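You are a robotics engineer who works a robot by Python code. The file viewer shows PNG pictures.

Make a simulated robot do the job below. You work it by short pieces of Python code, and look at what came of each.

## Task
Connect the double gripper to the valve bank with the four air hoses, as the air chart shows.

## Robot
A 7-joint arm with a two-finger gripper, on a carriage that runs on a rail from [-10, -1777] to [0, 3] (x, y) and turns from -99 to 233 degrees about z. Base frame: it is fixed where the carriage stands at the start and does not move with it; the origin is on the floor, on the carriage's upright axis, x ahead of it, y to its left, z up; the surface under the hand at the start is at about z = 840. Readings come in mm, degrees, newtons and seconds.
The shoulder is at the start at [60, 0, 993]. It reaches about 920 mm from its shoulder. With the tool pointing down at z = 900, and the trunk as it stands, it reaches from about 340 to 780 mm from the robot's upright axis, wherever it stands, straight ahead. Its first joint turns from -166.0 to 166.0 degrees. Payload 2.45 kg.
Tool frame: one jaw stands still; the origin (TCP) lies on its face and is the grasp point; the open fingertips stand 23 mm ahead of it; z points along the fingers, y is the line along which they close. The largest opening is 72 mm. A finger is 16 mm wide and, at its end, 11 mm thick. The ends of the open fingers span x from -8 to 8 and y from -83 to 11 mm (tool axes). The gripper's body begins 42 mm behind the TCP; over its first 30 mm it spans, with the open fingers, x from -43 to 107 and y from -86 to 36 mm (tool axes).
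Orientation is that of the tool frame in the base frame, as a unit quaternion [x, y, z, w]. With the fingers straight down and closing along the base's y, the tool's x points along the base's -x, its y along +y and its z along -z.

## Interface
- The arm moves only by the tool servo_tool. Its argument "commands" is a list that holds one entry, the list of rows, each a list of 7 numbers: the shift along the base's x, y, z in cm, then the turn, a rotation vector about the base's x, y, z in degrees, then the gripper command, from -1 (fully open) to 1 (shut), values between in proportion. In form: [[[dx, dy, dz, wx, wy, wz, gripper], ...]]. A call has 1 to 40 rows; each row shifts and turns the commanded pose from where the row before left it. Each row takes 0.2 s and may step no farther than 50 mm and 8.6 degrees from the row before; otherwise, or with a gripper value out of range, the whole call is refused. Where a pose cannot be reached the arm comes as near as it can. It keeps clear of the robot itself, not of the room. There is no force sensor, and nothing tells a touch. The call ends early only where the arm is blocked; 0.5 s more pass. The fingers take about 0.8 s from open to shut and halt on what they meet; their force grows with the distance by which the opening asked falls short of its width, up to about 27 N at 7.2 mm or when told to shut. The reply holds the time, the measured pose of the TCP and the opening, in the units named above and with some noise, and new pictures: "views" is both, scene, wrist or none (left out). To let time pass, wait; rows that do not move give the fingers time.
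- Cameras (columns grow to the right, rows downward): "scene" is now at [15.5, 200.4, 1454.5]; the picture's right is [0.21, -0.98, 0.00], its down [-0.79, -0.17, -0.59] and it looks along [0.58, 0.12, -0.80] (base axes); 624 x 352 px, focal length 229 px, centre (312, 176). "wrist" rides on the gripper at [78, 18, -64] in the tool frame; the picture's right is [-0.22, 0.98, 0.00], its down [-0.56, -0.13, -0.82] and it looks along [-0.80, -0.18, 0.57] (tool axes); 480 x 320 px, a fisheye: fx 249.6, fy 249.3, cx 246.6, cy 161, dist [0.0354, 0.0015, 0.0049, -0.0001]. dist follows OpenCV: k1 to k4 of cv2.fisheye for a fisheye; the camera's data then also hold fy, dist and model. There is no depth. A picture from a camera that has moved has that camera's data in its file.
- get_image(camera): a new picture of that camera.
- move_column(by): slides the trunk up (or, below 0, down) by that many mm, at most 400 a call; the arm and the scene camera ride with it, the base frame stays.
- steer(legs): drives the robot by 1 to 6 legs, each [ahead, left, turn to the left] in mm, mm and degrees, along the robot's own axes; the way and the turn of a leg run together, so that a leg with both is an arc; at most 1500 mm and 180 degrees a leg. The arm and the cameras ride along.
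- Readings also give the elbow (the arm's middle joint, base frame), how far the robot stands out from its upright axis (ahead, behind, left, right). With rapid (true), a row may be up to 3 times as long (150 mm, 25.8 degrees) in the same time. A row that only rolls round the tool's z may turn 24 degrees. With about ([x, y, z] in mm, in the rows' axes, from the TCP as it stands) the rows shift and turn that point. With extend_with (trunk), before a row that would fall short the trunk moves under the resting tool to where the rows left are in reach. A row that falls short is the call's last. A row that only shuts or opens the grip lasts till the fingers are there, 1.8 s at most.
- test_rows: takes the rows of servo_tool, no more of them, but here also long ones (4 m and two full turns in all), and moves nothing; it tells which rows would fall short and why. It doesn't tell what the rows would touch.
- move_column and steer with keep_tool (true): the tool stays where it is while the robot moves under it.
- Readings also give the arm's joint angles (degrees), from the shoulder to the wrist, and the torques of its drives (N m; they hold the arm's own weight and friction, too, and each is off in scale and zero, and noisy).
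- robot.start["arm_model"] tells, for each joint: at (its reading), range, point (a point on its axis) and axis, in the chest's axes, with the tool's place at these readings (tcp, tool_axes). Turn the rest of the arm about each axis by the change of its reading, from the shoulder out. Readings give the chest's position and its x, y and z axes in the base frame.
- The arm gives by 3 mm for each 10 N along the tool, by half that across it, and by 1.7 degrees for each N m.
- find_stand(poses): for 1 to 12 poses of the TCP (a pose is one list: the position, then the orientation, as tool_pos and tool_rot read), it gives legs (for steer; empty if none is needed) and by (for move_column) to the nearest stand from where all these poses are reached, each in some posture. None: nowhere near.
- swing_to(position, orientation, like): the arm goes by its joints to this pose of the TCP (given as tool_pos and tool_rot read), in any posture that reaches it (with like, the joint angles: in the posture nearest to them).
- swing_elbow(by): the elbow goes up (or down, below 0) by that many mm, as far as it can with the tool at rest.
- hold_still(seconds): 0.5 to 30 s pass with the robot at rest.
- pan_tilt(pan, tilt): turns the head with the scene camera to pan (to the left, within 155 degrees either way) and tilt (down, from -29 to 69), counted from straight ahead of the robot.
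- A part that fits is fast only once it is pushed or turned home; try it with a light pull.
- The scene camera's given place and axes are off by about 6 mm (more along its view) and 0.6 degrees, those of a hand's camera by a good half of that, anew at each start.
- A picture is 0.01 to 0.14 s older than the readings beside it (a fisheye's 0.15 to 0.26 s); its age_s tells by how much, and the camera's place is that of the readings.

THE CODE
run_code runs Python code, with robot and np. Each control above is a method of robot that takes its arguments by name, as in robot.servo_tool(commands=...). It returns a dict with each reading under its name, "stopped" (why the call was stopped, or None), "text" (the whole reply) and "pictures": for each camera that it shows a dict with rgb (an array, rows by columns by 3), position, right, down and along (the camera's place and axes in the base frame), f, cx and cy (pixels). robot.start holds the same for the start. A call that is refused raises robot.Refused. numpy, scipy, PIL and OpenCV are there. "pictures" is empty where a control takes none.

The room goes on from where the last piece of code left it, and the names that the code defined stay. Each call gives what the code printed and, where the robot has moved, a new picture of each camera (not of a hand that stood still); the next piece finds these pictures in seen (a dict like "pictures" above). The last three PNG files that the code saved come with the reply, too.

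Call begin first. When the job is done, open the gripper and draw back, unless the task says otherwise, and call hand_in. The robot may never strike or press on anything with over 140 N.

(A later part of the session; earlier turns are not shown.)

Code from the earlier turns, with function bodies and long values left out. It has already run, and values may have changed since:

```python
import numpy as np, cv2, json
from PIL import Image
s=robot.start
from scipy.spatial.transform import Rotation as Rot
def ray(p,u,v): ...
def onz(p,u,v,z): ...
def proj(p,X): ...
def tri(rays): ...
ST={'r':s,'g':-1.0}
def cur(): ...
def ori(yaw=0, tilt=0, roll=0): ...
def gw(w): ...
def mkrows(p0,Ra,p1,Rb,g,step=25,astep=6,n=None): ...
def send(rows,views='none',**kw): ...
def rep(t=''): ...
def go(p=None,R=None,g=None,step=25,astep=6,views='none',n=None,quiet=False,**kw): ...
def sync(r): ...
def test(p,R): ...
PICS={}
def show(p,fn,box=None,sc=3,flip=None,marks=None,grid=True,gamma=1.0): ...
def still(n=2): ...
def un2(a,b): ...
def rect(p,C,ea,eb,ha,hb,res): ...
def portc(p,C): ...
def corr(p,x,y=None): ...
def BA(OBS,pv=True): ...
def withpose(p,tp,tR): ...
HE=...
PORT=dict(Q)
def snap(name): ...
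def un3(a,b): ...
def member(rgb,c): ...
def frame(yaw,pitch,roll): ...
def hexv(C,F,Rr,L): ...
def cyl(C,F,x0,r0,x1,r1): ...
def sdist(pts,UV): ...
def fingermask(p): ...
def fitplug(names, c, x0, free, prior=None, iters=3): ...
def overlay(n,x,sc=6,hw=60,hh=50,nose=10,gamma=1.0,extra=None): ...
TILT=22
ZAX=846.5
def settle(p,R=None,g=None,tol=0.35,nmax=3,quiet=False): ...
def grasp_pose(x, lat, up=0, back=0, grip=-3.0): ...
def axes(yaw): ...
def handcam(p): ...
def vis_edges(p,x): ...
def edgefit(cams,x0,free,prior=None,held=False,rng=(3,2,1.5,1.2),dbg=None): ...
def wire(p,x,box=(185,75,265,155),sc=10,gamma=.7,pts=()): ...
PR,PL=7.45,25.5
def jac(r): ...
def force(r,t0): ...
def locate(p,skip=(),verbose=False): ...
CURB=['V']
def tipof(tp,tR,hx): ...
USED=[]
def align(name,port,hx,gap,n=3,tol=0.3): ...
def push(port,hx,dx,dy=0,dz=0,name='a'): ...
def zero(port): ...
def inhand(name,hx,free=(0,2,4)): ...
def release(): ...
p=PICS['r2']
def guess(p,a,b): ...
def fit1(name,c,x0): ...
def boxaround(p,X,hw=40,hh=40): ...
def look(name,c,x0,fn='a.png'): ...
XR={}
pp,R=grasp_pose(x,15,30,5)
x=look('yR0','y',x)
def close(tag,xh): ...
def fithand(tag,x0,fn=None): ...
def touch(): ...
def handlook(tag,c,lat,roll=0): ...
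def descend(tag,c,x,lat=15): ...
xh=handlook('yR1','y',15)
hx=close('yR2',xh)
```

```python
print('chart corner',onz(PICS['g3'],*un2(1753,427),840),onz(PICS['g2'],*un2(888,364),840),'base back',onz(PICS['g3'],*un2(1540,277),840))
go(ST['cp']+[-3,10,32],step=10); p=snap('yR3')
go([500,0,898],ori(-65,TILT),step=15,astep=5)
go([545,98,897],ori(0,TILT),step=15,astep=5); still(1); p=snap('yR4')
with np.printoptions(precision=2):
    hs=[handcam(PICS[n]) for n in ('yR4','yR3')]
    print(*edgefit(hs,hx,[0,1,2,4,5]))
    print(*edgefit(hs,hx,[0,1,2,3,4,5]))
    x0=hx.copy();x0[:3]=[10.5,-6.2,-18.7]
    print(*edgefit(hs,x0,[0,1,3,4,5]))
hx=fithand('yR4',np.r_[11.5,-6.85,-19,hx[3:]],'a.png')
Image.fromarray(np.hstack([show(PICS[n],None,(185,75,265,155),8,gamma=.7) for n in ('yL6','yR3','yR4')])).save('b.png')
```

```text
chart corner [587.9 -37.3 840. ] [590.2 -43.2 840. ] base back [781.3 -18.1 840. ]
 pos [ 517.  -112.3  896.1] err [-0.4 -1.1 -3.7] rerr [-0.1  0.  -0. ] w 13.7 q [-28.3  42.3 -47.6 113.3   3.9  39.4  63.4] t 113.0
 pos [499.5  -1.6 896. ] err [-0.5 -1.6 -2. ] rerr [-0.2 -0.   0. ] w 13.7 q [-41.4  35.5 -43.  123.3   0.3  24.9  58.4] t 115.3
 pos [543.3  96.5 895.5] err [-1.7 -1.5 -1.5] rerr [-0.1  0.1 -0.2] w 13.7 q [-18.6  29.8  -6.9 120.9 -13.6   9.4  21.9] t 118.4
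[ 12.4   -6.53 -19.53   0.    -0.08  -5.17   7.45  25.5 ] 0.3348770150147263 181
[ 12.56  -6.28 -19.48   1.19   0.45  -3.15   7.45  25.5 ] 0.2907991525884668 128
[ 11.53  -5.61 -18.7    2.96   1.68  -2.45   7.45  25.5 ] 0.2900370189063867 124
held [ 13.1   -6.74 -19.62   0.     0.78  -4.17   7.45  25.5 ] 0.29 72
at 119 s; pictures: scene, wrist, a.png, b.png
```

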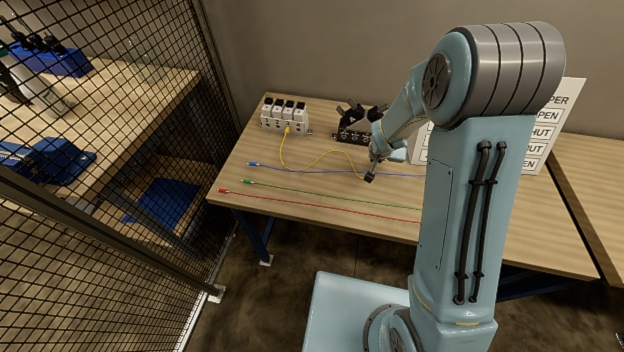

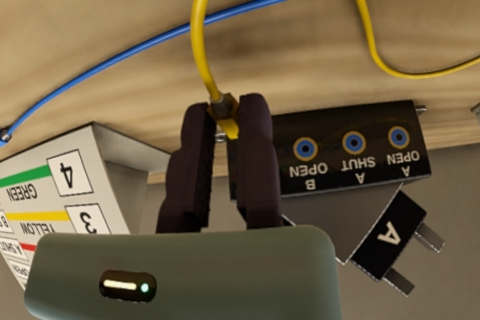

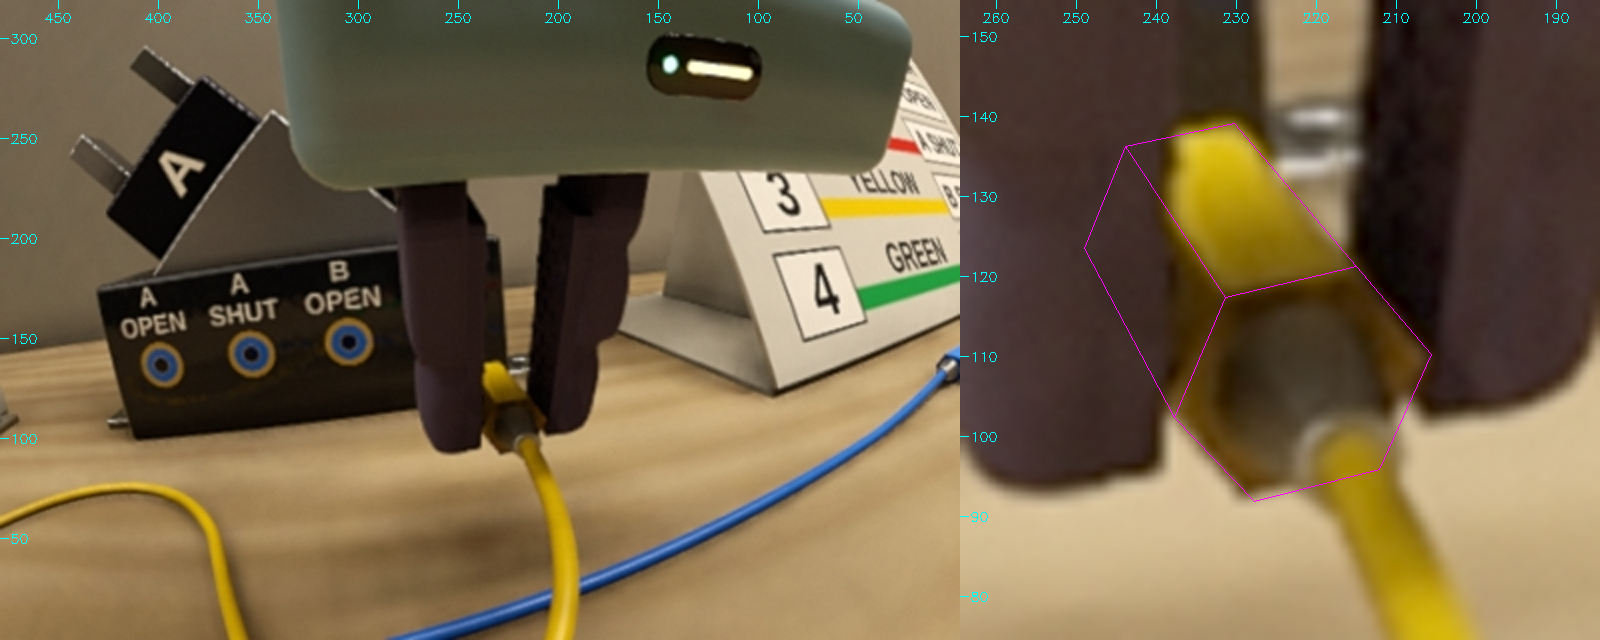

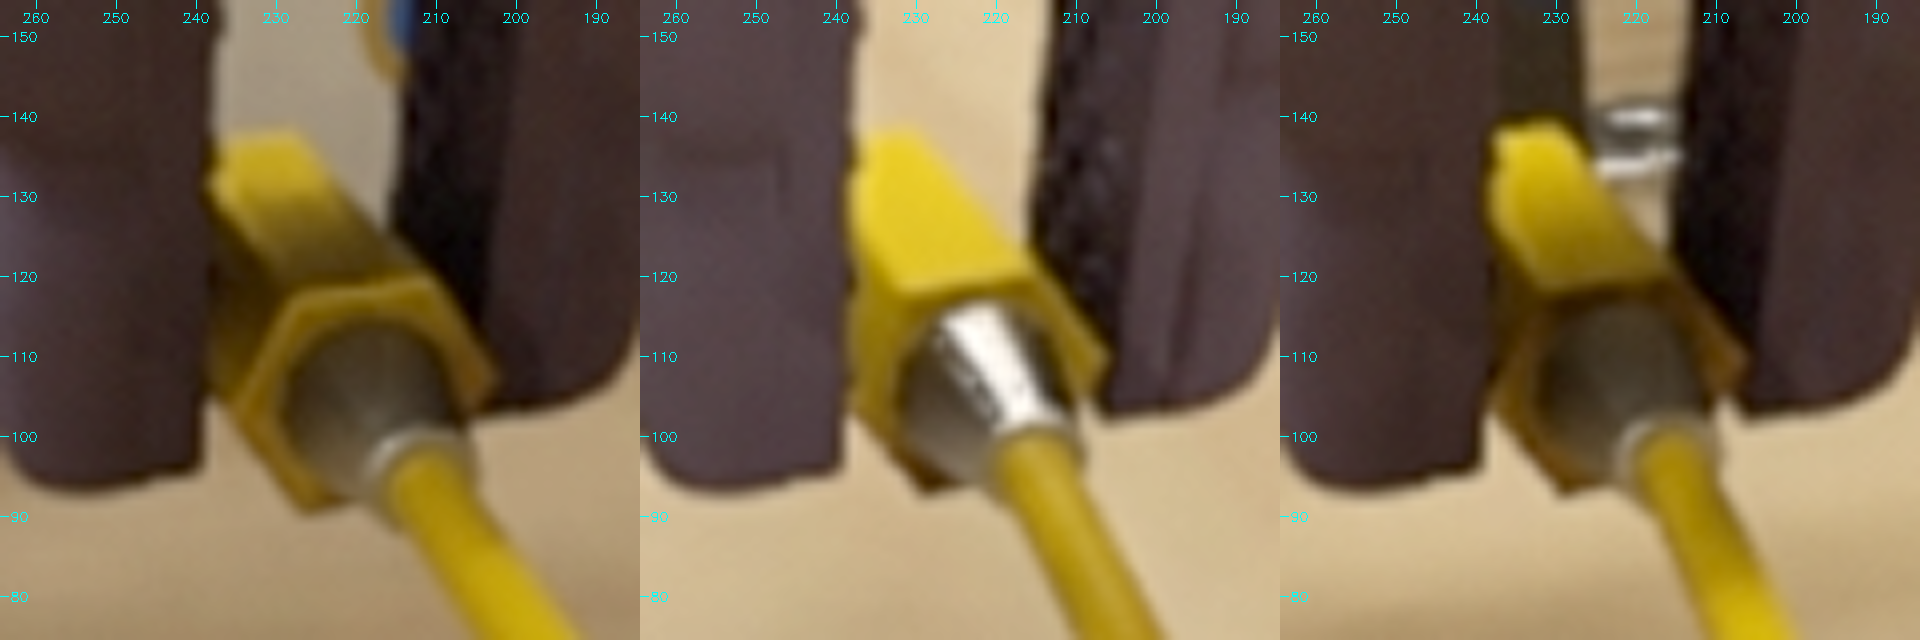

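```python
BIAS=np.array([0,-0.25,0])
def align(name,port,hx,gap,n=3,tol=0.3):
    CURB[0]=port[0]
    for i in range(n+1):
        p=snap(name); tp,tR=locate(p,USED+[port],True); e=tipof(tp,tR,hx)-PORT[port]
        with np.printoptions(precision=2): print('tip-port',e,'cp',ST['cp'],'rot',(tR*ori(0,TILT).inv()).as_rotvec(degrees=True))
        e[0]+=gap; e-=BIAS
        if (np.abs(e[1:]).max()<tol and abs(e[0])<1.5) or i==n: break
        go(ST['cp']-e,quiet=True,step=5)
    return e
def stage(port,hx):
    pp=PORT[port]-tipof(np.zeros(3),ori(0,TILT),hx)+[-8,0,0]
    go(pp-(cur()[0]-ST['cp']),ori(0,TILT),step=8)
    align('a',port,hx,3); zero(port)
def insert(port,hx):
    last=-9
    for i in range(20):
        e,lag,F=push(port,hx,1.5)
        if e[0]<2.5 and lag[0]>2.2: print('blocked at the mouth'); return False
        if F[0]<-25 or lag[0]>9: print('high force'); break
        if e[0]>8.5 and e[0]-last<0.3 and lag[0]>5.5: break
        last=e[0]
    with np.printoptions(precision=2): print('in hand',inhand('a',hx))
    return e,lag
def pulltest(port,hx,lag):
    e0,l0,F=push(port,hx,-lag[0])
    e,lag,F=push(port,hx,-l0[0]-2.5)
    with np.printoptions(precision=2): print('in hand',inhand('a',hx))
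    push(port,hx,-lag[0]); return e[0]-e0[0]
hx=np.array([12.5,-6.75,-19.55,0,0,-5,PR,PL])
stage('G4',hx); show(PICS['a'],'a.png')
res=insert('G4',hx)
show(PICS['a'],'b.png',(130,60,350,220),6,gamma=.7)
```

```text
pos [597.2  95.9 892.6] err [-1.8 -1.5 -1.7] rerr [ 0.1 -0.1  0.1] w 13.7 q [-13.8  34.8  -3.1 110.5 -14.6  15.4  17.4] t 121.2
  ports ['G1', 'G2', 'G3'] corr [ 0.22 -0.64 -0.72 -0.02  0.01 -0.01] cost 0.5
tip-port [-7.79 -0.28 -1.35] cp [599.02  97.39 894.34] rot [-0.04 -0.01  0.1 ]
  ports ['G1', 'G2', 'G3'] corr [-0.93  0.45  0.02  0.01  0.    0.03] cost 0.6
tip-port [-3.73 -0.25 -0.42] cp [603.81  97.42 895.69] rot [-0.01 -0.01  0.15]
  ports ['G1', 'G2', 'G3'] corr [-0.01 -1.26 -0.08  0.    0.   -0.01] cost 0.8
tip-port [-1.91  0.    0.39] cp [604.55  97.42 896.1 ] rot [-0.02 -0.01  0.1 ]
  ports ['G1', 'G2', 'G3'] corr [ 1.01 -0.39 -0.23  0.02 -0.   -0.05] cost 0.8
tip-port [-2.69 -0.27 -0.56] cp [603.46  97.17 895.71] rot [-0.02 -0.02  0.18]
cpx 605.0 tip-port [-1.6 -0.  -0.7] lag [ 0.5 -0.2  0.2] F [-0.3  0.   0.3] rot [-0.  -0.   0.2] w 13.7
cpx 606.5 tip-port [-0.4 -0.8 -0.8] lag [0.7 0.6 0.2] F [-0.1  0.1  0.2] rot [-0.  -0.   0.2] w 13.7
cpx 608.0 tip-port [ 0.7 -0.4 -0.5] lag [ 1.2  0.3 -0.1] F [-2.   1.8 -0.3] rot [ 0.1 -0.   0.4] w 13.7
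cpx 609.5 tip-port [ 1.7 -0.5 -0.5] lag [ 1.5  0.3 -0.3] F [-3.8  2.  -0.2] rot [0.1 0.2 0.3] w 13.7
cpx 611.0 tip-port [ 2.4 -0.5 -0.5] lag [ 2.3  0.3 -0.3] F [-4.5  2.  -0.9] rot [0.1 0.3 0.3] w 13.7
blocked at the mouth
at 128 s; pictures: scene, wrist, a.png, b.png
```

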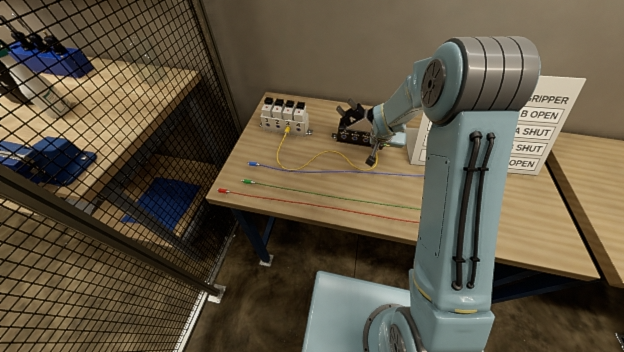

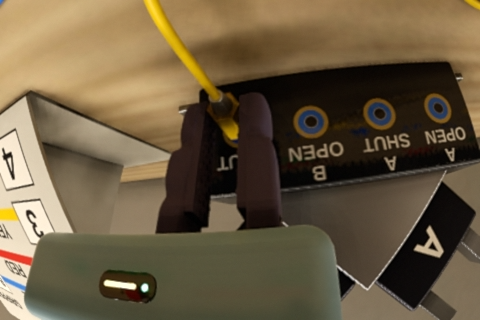

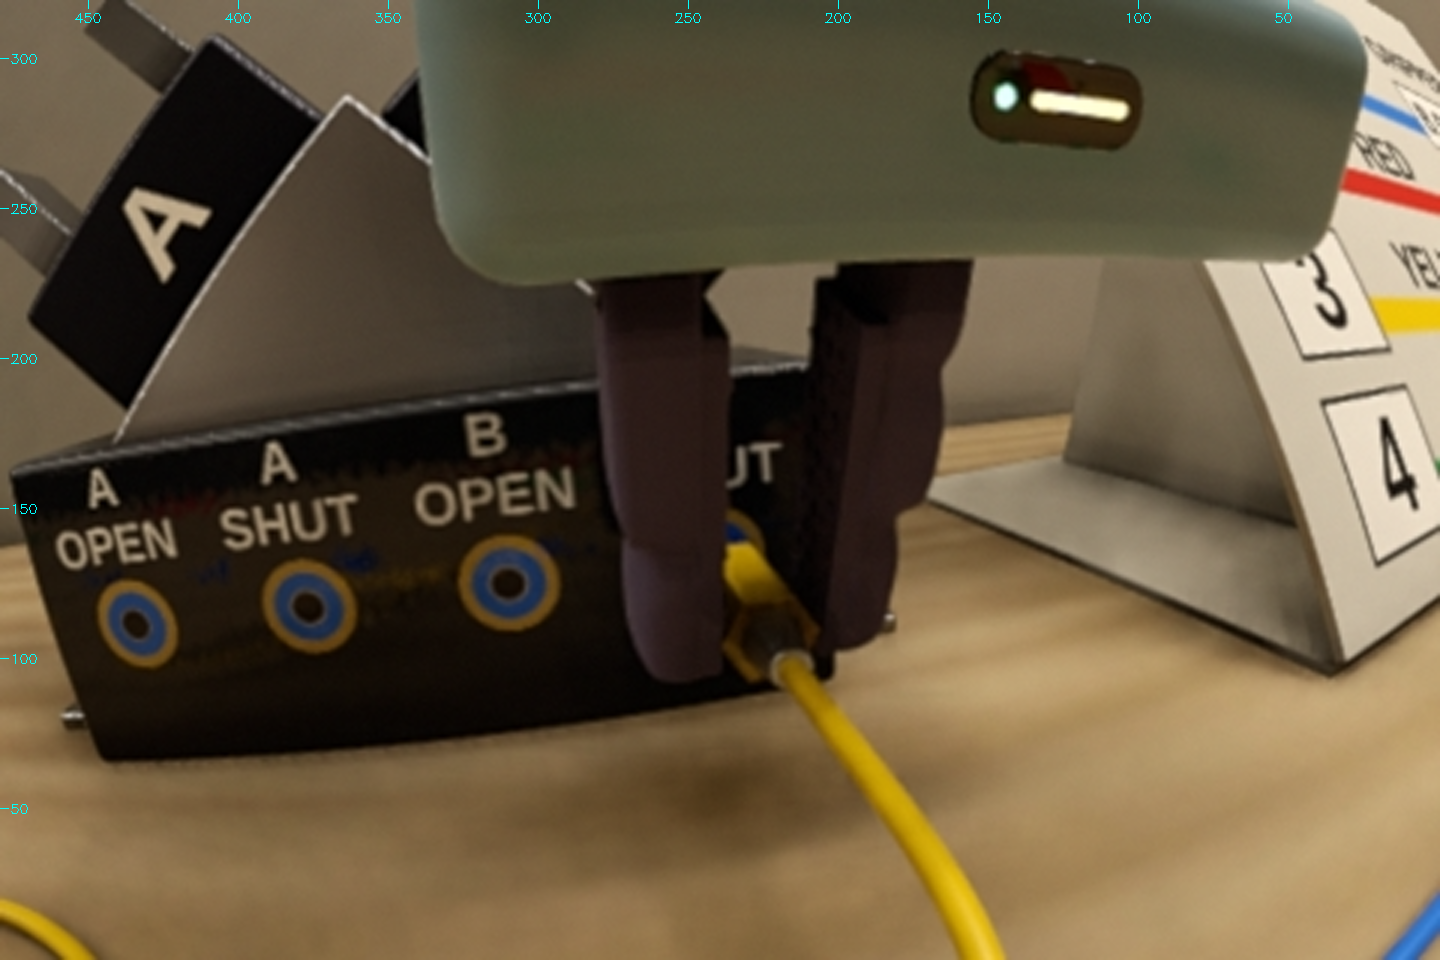

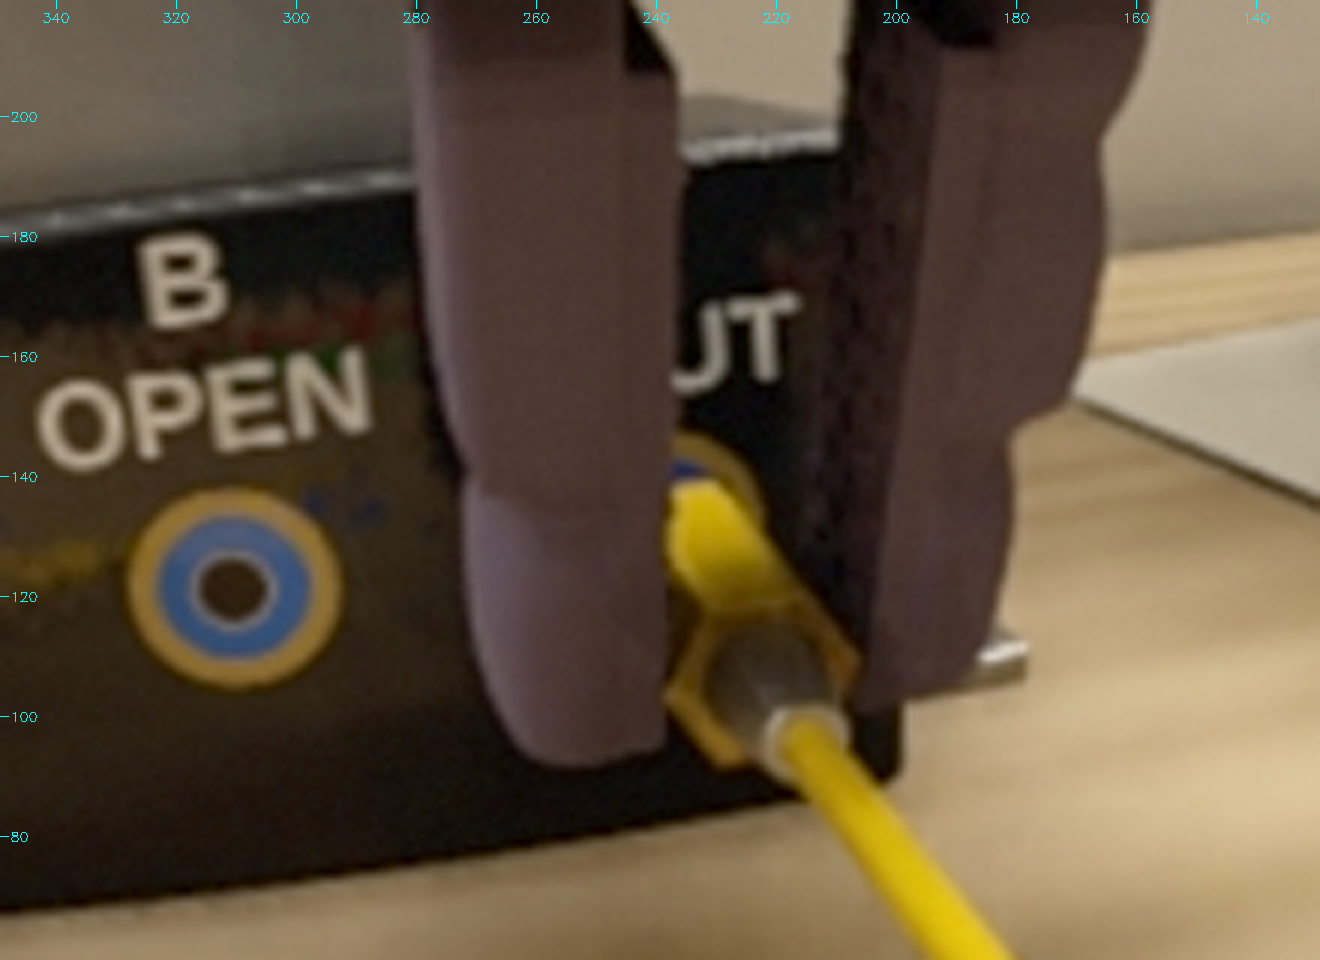

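```python
def insert(port,hx):
    H=[]
    for i in range(20):
        e,lag,F=push(port,hx,1.5); H.append(e[0])
        stuck=len(H)>2 and H[-1]-H[-3]<0.6
        if stuck and lag[0]>3 and e[0]<4: print('blocked at the mouth'); break
        if F[0]<-25 or lag[0]>9: print('high force'); break
        if stuck and lag[0]>6 and e[0]>=4: print('bottomed'); break
    with np.printoptions(precision=2): print('in hand',inhand('a',hx))
    return e,lag
e,lag=insert('G4',hx)
show(PICS['a'],'b.png',(130,60,350,220),6,gamma=.7)
```

```text
cpx 612.5 tip-port [ 3.4 -0.4 -0.5] lag [ 2.8  0.2 -0.2] F [-6.8  1.6 -0.3] rot [0.1 0.3 0.2] w 13.7
cpx 614.0 tip-port [ 3.7 -0.4 -0.4] lag [ 4.   0.2 -0.4] F [-9.2  1.6  0.5] rot [0.  0.3 0.1] w 13.7
cpx 615.5 tip-port [ 4.6 -0.4 -0.4] lag [ 4.6  0.2 -0.4] F [-11.    1.    2.6] rot [0.  0.3 0.1] w 13.7
cpx 617.0 tip-port [ 5.1 -0.4 -0.5] lag [ 5.5  0.2 -0.5] F [-12.6   0.9   0.3] rot [0.  0.6 0.1] w 13.7
cpx 618.5 tip-port [ 8.1 -0.5 -0.3] lag [ 4.   0.1 -0.5] F [-10.1   0.4  -0.7] rot [-0.   0.4 -0. ] w 13.7
cpx 620.0 tip-port [ 8.9 -0.5 -0.3] lag [ 4.7  0.1 -0.5] F [-10.7   1.3  -0.6] rot [0.  0.4 0. ] w 13.7
cpx 621.5 tip-port [ 9.1 -0.5 -0.3] lag [ 5.9  0.1 -0.7] F [-14.8   0.9  -0.5] rot [ 0.   0.7 -0. ] w 13.7
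cpx 623.0 tip-port [ 9.3 -0.4 -0.4] lag [ 7.1 -0.1 -0.6] F [-20.2  -0.3   1.8] rot [ 0.   0.8 -0.1] w 13.7
bottomed
in hand [ 13.54  -6.75 -19.51   0.     2.18  -5.     7.45  25.5 ]
at 134 s; pictures: scene, wrist, b.png
```

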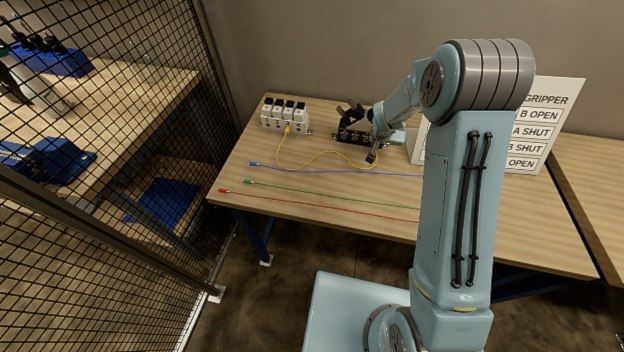

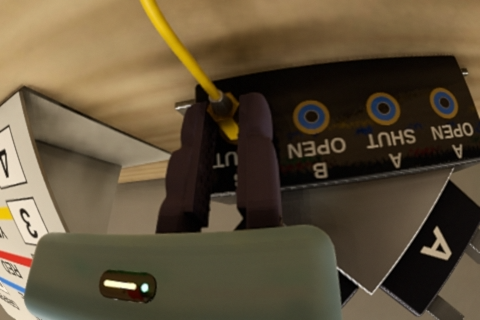

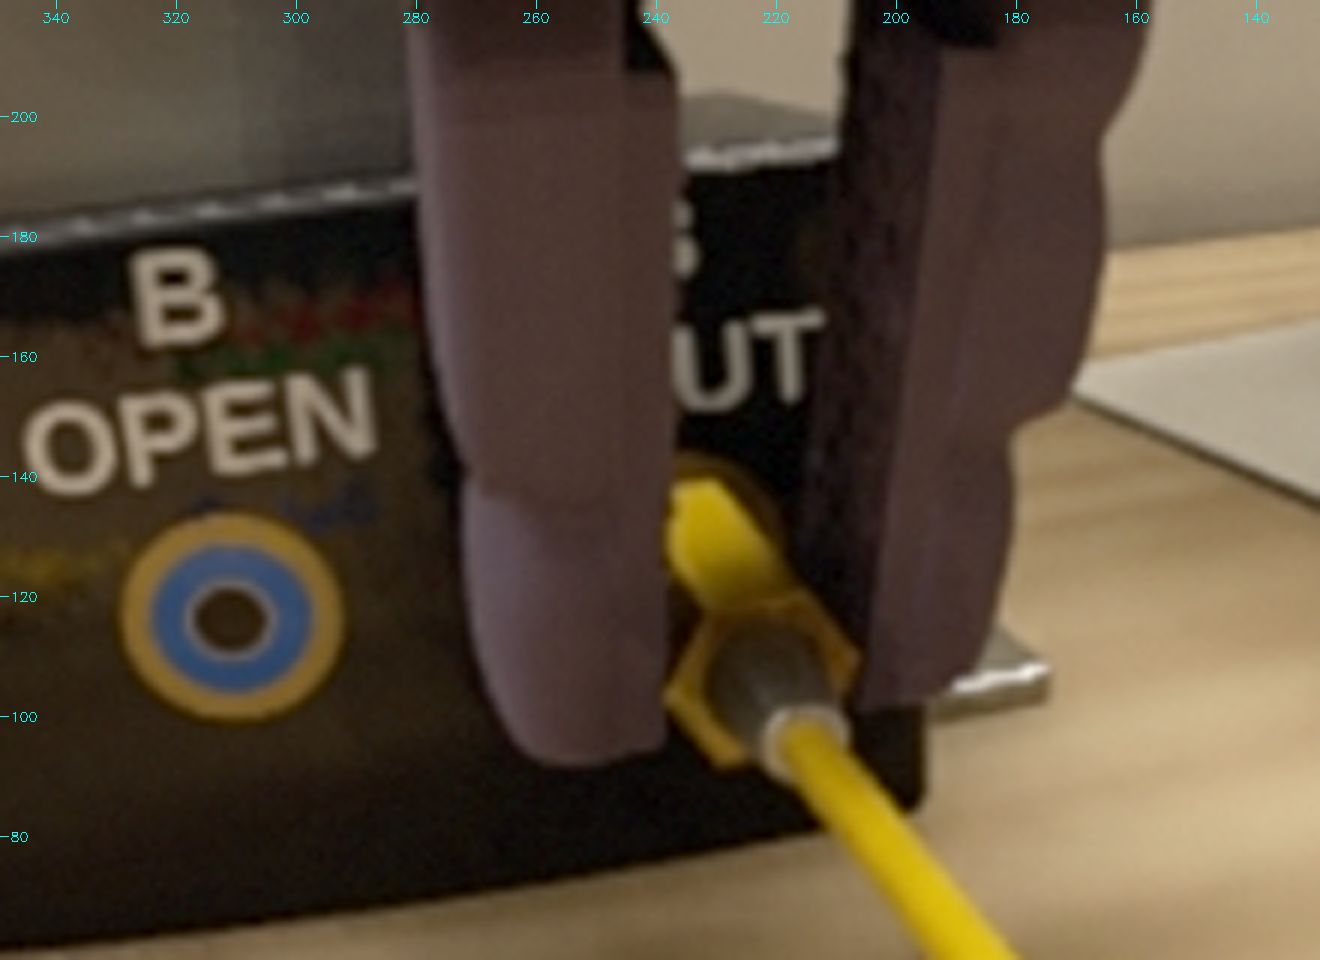

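```python
dx=pulltest('G4',hx,lag); print('moved',dx)
if dx>-0.6:
    release(); USED.append('G4')
    p=snap('r3'); show(p,'a.png')
    go([480,0,960],ori(-80,10),gw(32),step=25); p=snap('r4'); show(p,'b.png')
```

```text
cpx 615.8 tip-port [ 9.4 -0.3 -0.4] lag [ 0.3  0.2 -0.1] F [ 2.9  1.  -1.4] rot [ 0.1 -0.   0.4] w 13.7
cpx 613.0 tip-port [ 9.2 -0.3 -0.4] lag [-2.1  0.2  0.2] F [8.9 0.3 1.1] rot [ 0.  -0.6  0.3] w 13.7
in hand [ 13.12  -6.75 -19.54   0.     2.55  -5.     7.45  25.5 ]
cpx 615.1 tip-port [ 9.5 -0.3 -0.5] lag [-0.3  0.3  0.1] F [4.9 1.4 0.2] rot [ 0.1 -0.4  0.6] w 13.7
moved -0.19115670986172972
 pos [563.3  98.2 948.2] err [-2.8 -2.5 -2.5] rerr [-0.1 -0.3  0.1] w 22.2 q [-15.6  25.8  -3.5 114.8 -15.6  20.9  16.5] t 140.8
 pos [475.7   0.1 956.2] err [-4.3  0.1 -3.8] rerr [-0.3 -0.1 -0.1] w 31.6 q [-30.8  23.1 -33.  120.1  -8.1  44.7  65.8] t 144.4
at 145 s; pictures: scene, wrist, a.png, b.png
```

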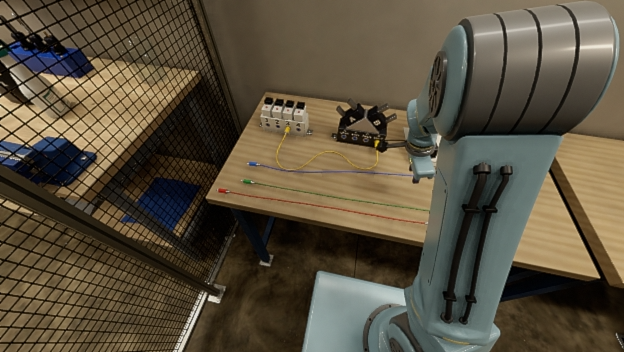

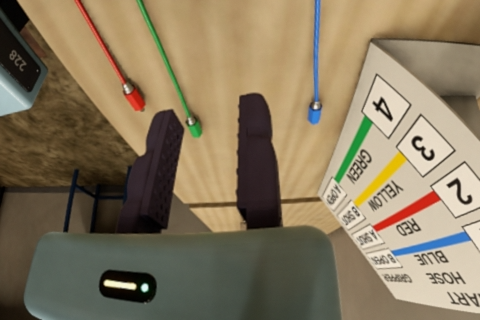

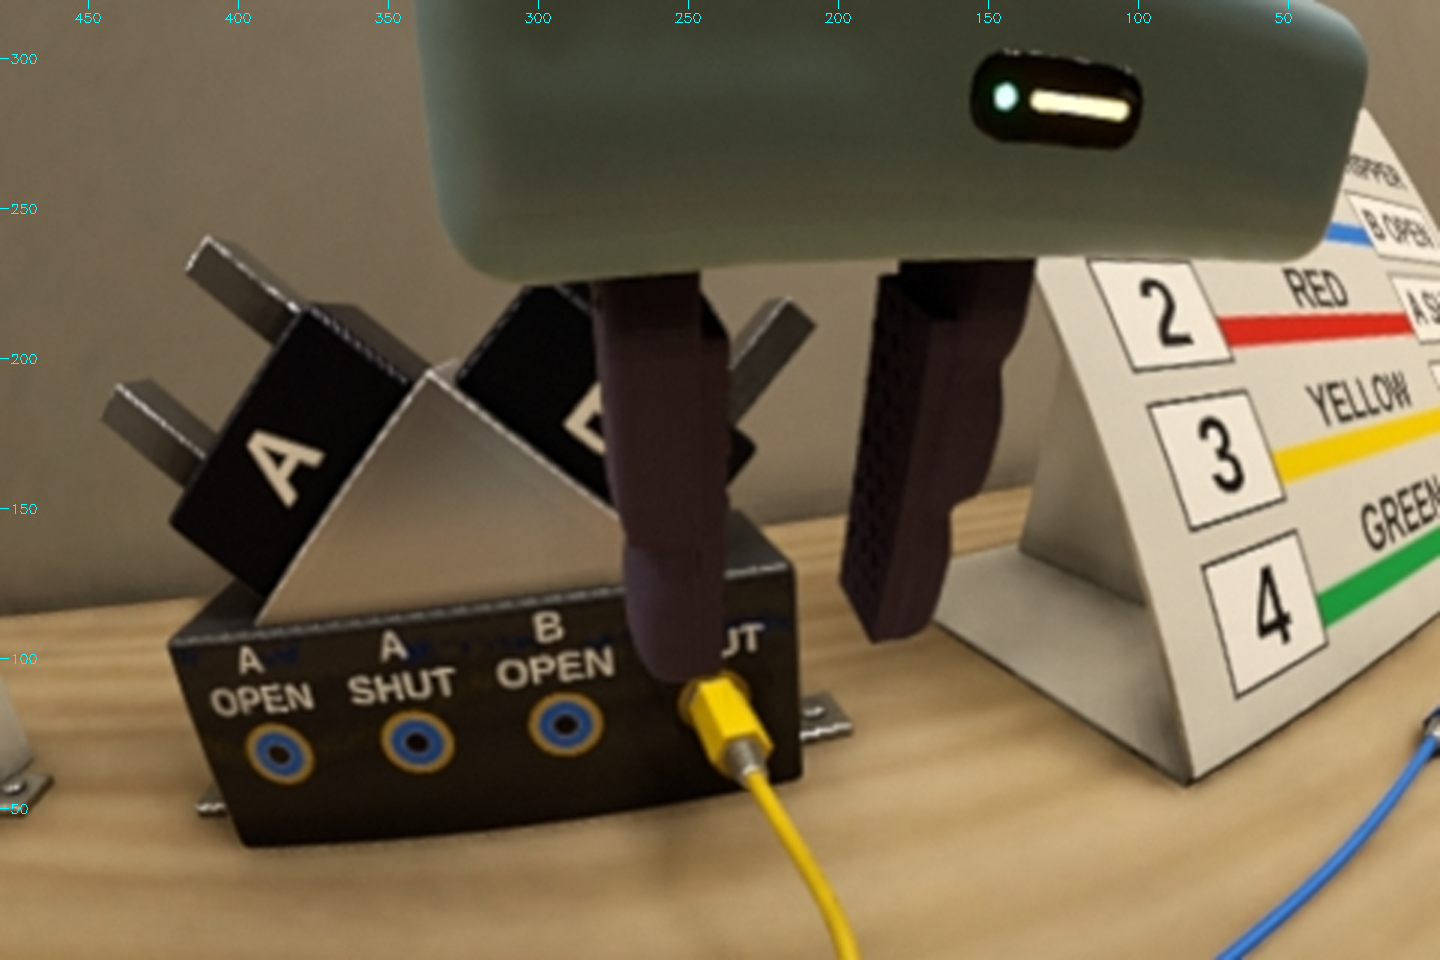

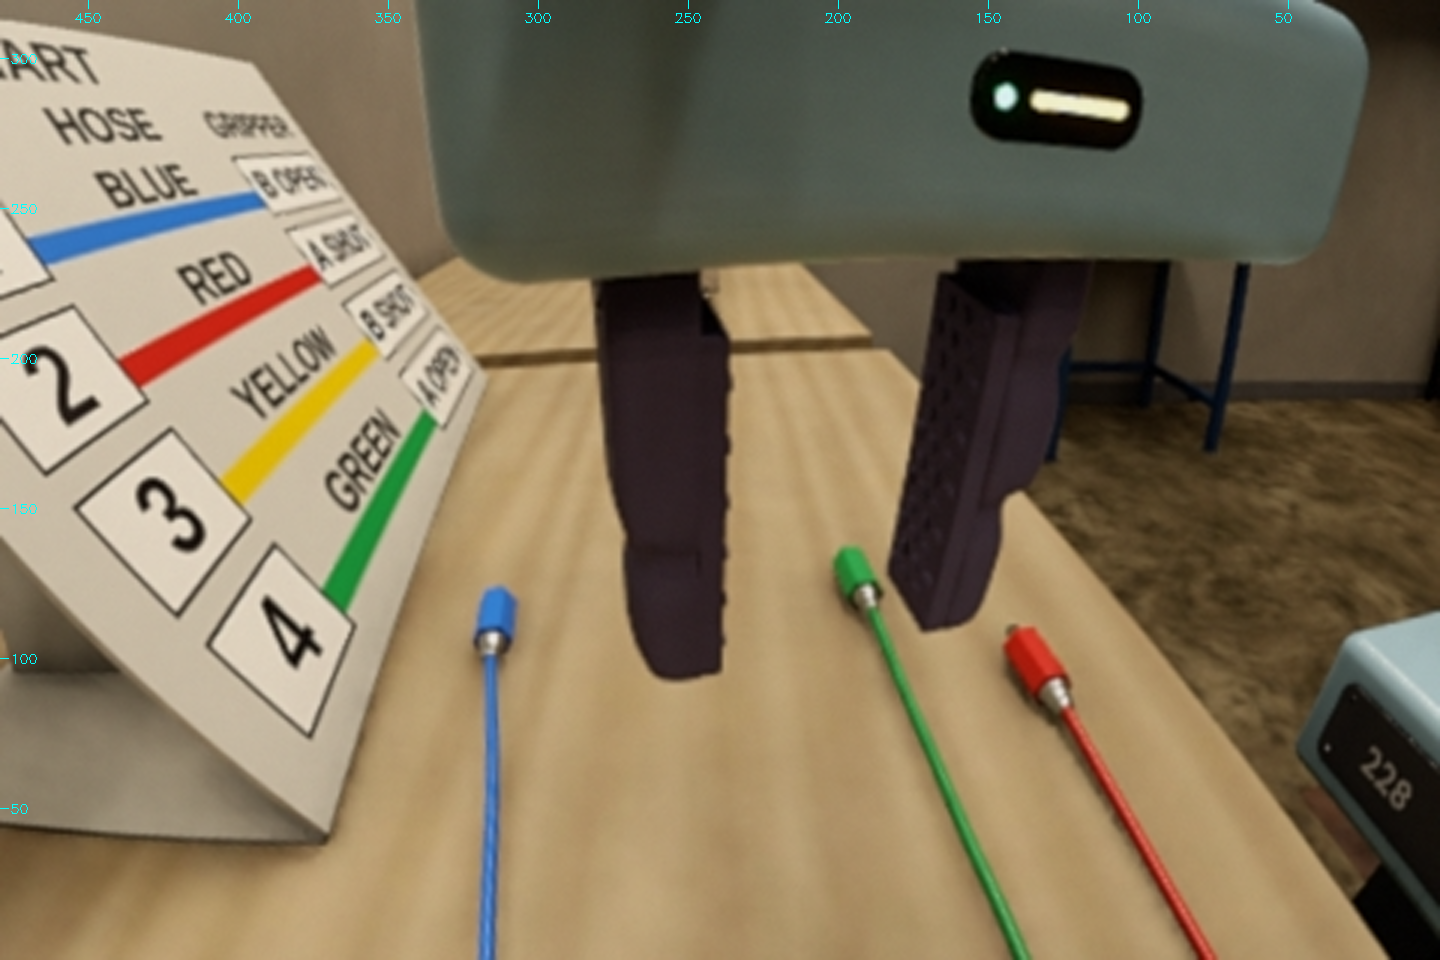

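```python
p0=corr(withpose(dict(s['pictures']['wrist']),np.array(s['tool_pos']),Rot.from_quat(s['tool_rot'])),HE)
print('chart top left',*tri([ray(p0,*un3(349,295)),ray(s['pictures']['scene'],190+978/4-.5,60+37/4-.5),ray(PICS['v6'],*un2(1790,200))]))
print('chart bottom',onz(PICS['r4'],*un3(328,843),840),onz(PICS['r4'],*un3(487,376),840),onz(PICS['r3'],*un3(1190,785),840))
go([450,280,1000],ori(0,-10),step=30); p=snap('r5'); show(p,'a.png')
go([440,440,930],ori(95,10),step=25); p=snap('r6'); show(p,'b.png')
```

```text
chart top left [ 728.2  -22.3 1096.7] [np.float64(9.670553727088624), np.float64(7.423224385001919), np.float64(15.879905379484754)]
chart bottom [585.9 -33.  840. ] [ 633.2 -473.7  840. ] [588.8 -38.9 840. ]
 pos [447.6 278.3 998.4] err [-2.4 -1.7 -1.6] rerr [-0.1 -0.2  0. ] w 31.6 q [-34.4  27.1  -1.1  98.9 -13.9  73.6   9.5] t 147.9
 pos [438.9 438.1 926.8] err [-1.1 -1.9 -3.2] rerr [0.1 0.2 0.3] w 31.6 q [-31.5  40.9  24.   91.  -25.5  51.5 -51.6] t 151.9
at 152 s; pictures: scene, wrist, a.png, b.png
```

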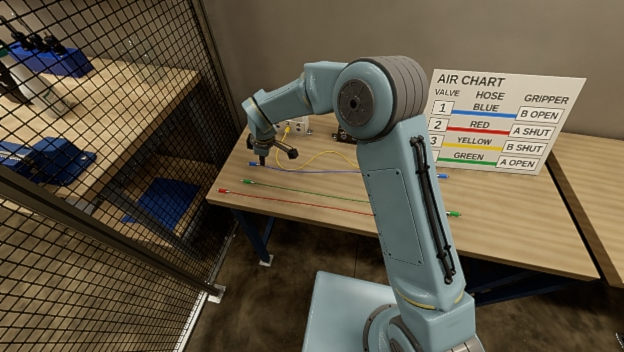

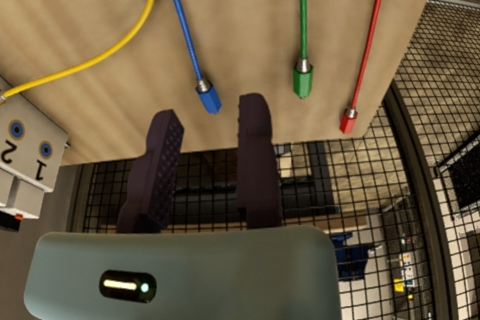

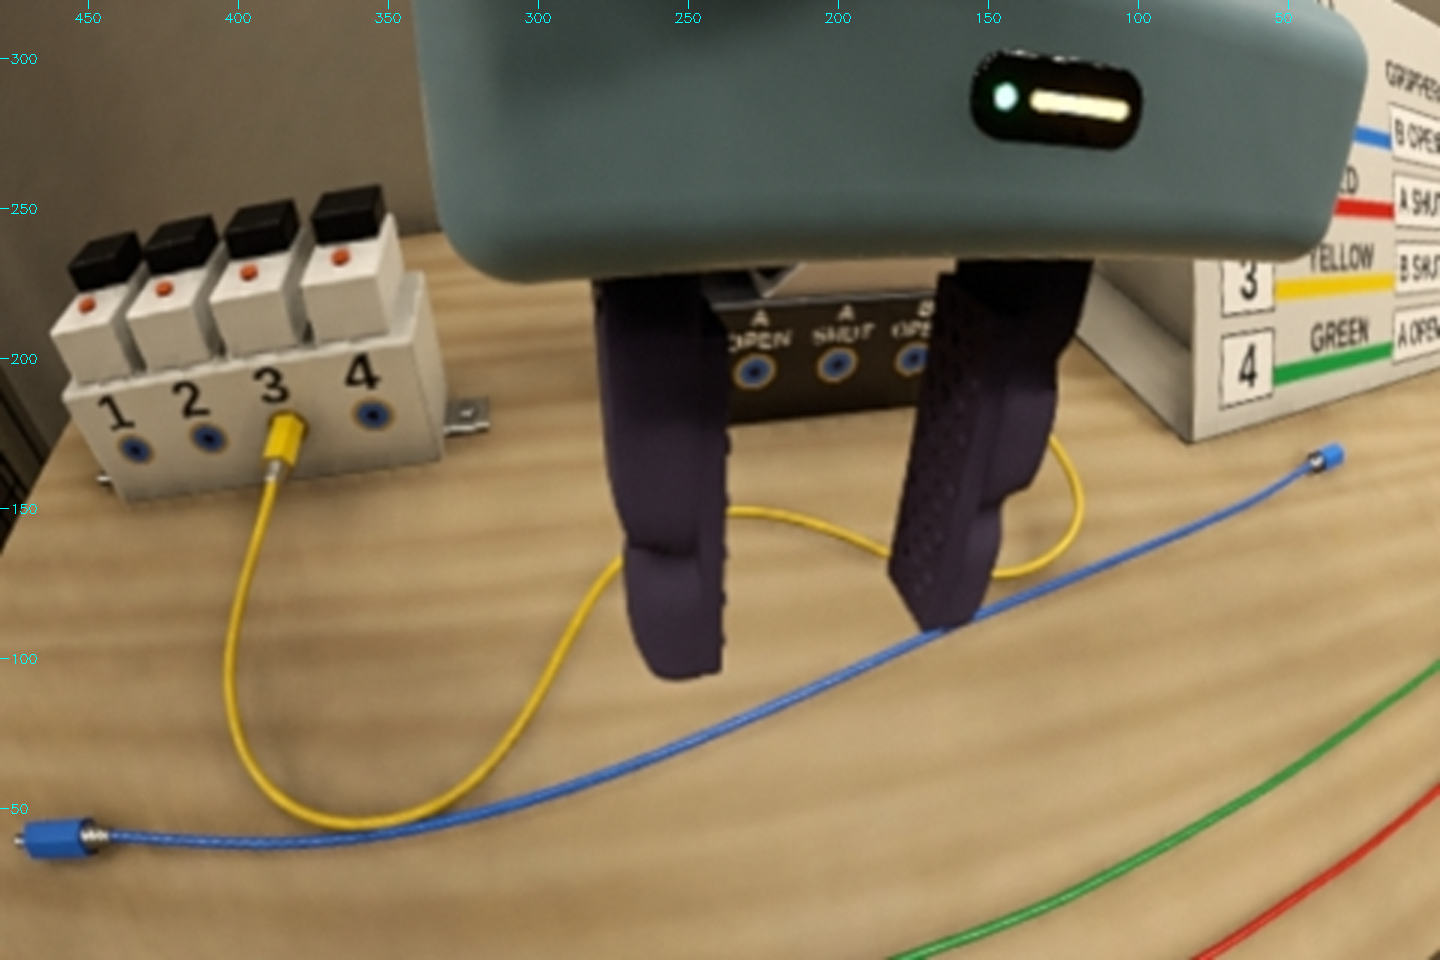

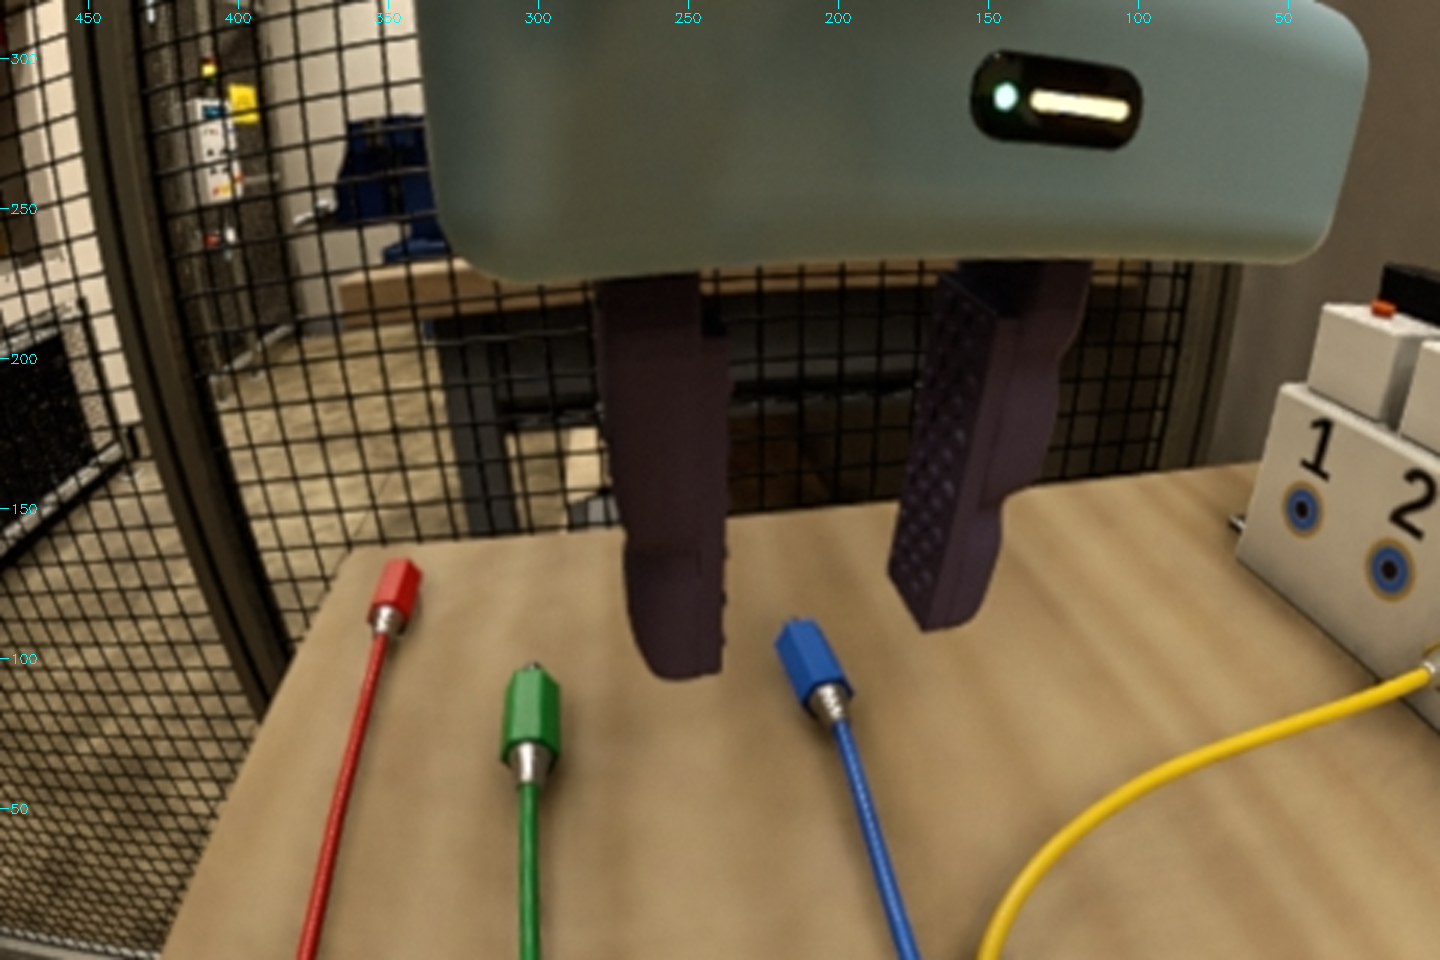

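```python
p=PICS['r6']; XL={}
for c,a,b in (('b',(812,660),(838,722)),('g',(531,715),(527,785)),('r',(396,590),(381,636))):
    XL[c]=fit1('r6',c,guess(p,a,b))
def over(tag,c,x,lat=15):
    pp,R=grasp_pose(x,lat,30,5); t=test(pp,R); print(pp,t)
    assert 'every row' in t
    off=cur()[0]-ST['cp']
    go(pp-off+[0,0,20],R,gw(32),quiet=True); go(pp-off)
    return look(tag,c,x,'c.png')
x=over('bL0','b',XL['b'])
xh=descend('bL1','b',x)
```

```text
r6 b [470.41 498.96  93.78] 0.14 edge [470.4  498.23  93.11   1.92] 0.3 105
r6 g [396.54 488.61  90.39] 0.27 edge [396.52 489.04  92.15  -1.49] 0.31 104
r6 r [347.31 549.72  91.95] 0.27 edge [346.37 552.3   93.39   1.64] 0.18 73
[456.2 482.2 895.3] every row is in reach
 pos [454.6 482.1 897. ] err [-2.8 -2.1 -1.1] rerr [-0.3  0.2  0.1] w 31.6 q [-28.7  47.6  28.5  88.  -18.9  38.3 -49.9] t 153.9
bL0 b [469.15 497.56  92.61] 0.1 edge [469.22 497.21  93.2   -0.28] 0.27 161
  touch [(np.float64(869.5), np.float64(-0.1)), (np.float64(868.5), np.float64(-0.3)), (np.float64(867.5), np.float64(0.0)), (np.float64(866.5), np.float64(0.3)), (np.float64(865.5), np.float64(1.4)), (np.float64(864.5), np.float64(5.7))] z 865.4
in hand frame [ 11.58 -15.03 -18.7   -0.31   0.    -2.27   7.45  25.5 ] 0.29 132
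at 162 s; pictures: scene, wrist, c.png, a.png
```

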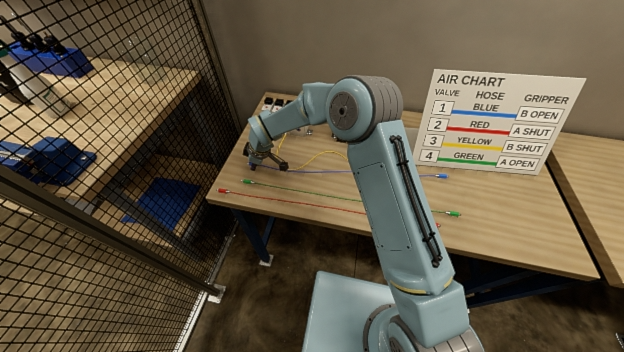

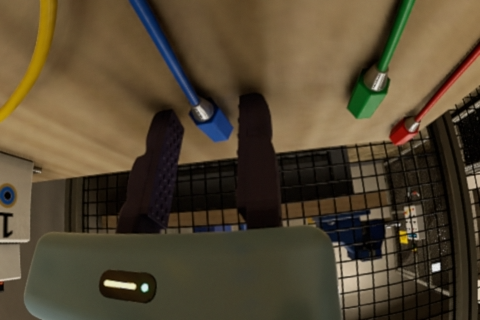

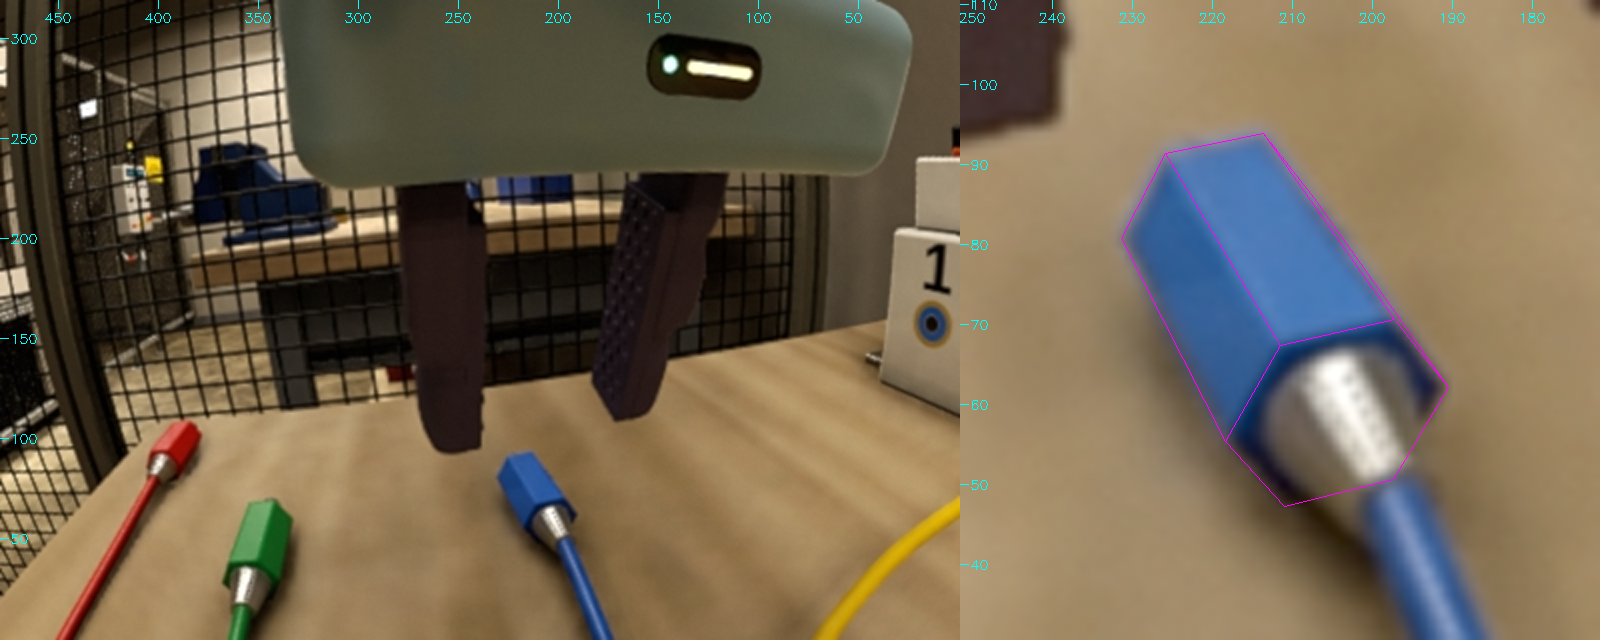

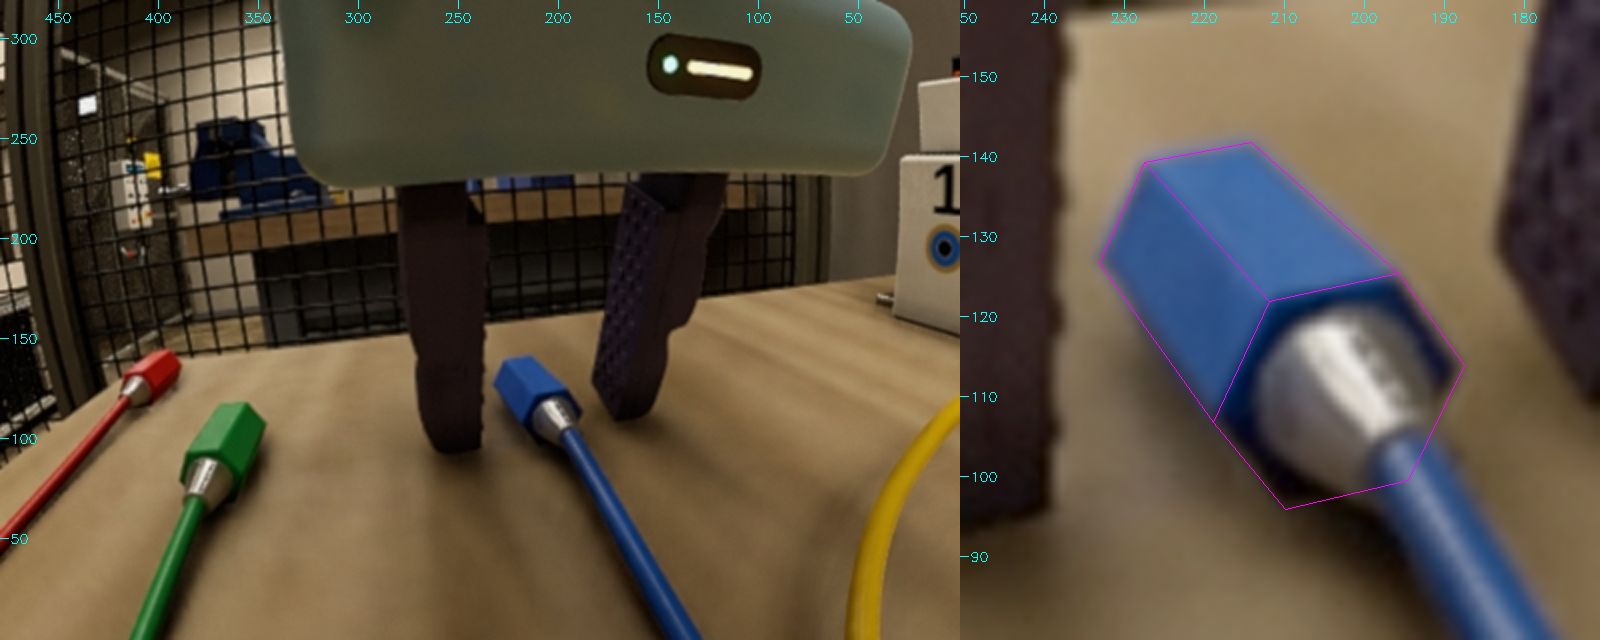

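```python
def close(tag,xh):
    Rh=ST['cR']*ori(0,TILT).inv(); Rz=Rot.from_euler('z',xh[3],degrees=True)
    dp=Rh.apply(np.r_[xh[:2],0]-Rz.apply([9.0,-8.2,0]))
    go(ST['cp']+dp,Rz*ST['cR'],gw(24),step=4,quiet=True)
    for w in (19,15,11,0): r=go(g=gw(w),quiet=True)
    still(1); p=snap(tag); print('width',p['w'])
    return fithand(tag,np.array([10.5,-p['w']/2,-19.2,0,0,xh[5],PR,PL]),'b.png')
hx=close('bL2',xh)
if 12.5<PICS['bL2']['w']<15.5:
    go(ST['cp']+[0,5,40],step=10); p=snap('bL3')
    go([500,540,905],ori(55,TILT),step=12,astep=5)
    go([565,508,898],ori(0,TILT),step=12,astep=5); still(1); p=snap('bL4')
    fithand('bL3',np.r_[10.5,-p['w']/2,-19.2,0,0,hx[5:]])
    hx=fithand('bL4',np.r_[10.5,-p['w']/2,-19.2,0,0,hx[5:]],'a.png')
```

```text
width 13.6
held [ 10.22  -6.71 -19.57   0.     0.14  -2.73   7.45  25.5 ] 0.21 86
 pos [462.7 493.7 905.6] err [-0.9 -1.8 -1.5] rerr [0.  0.  0.3] w 13.6 q [-29.4  48.4  28.7  84.6 -19.6  41.  -50.7] t 167.6
 pos [498.2 538.8 902.1] err [-1.8 -1.2 -2.9] rerr [-0.2  0.1  0. ] w 13.6 q [-47.   50.6   6.3  73.8 -15.5  39.6 -11.4] t 169.9
 pos [564.3 506.7 896.9] err [-0.7 -1.3 -1.1] rerr [0.2 0.3 0.4] w 13.6 q [-58.4  58.7 -20.7  60.1 -13.2  56.3  33.2] t 172.5
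held [ 10.07  -6.76 -19.3    0.     0.74  -2.41   7.45  25.5 ] 0.26 75
held [ 10.66  -6.73 -19.63   0.    -0.62  -2.4    7.45  25.5 ] 0.26 83
at 173 s; pictures: scene, wrist, b.png, a.png
```

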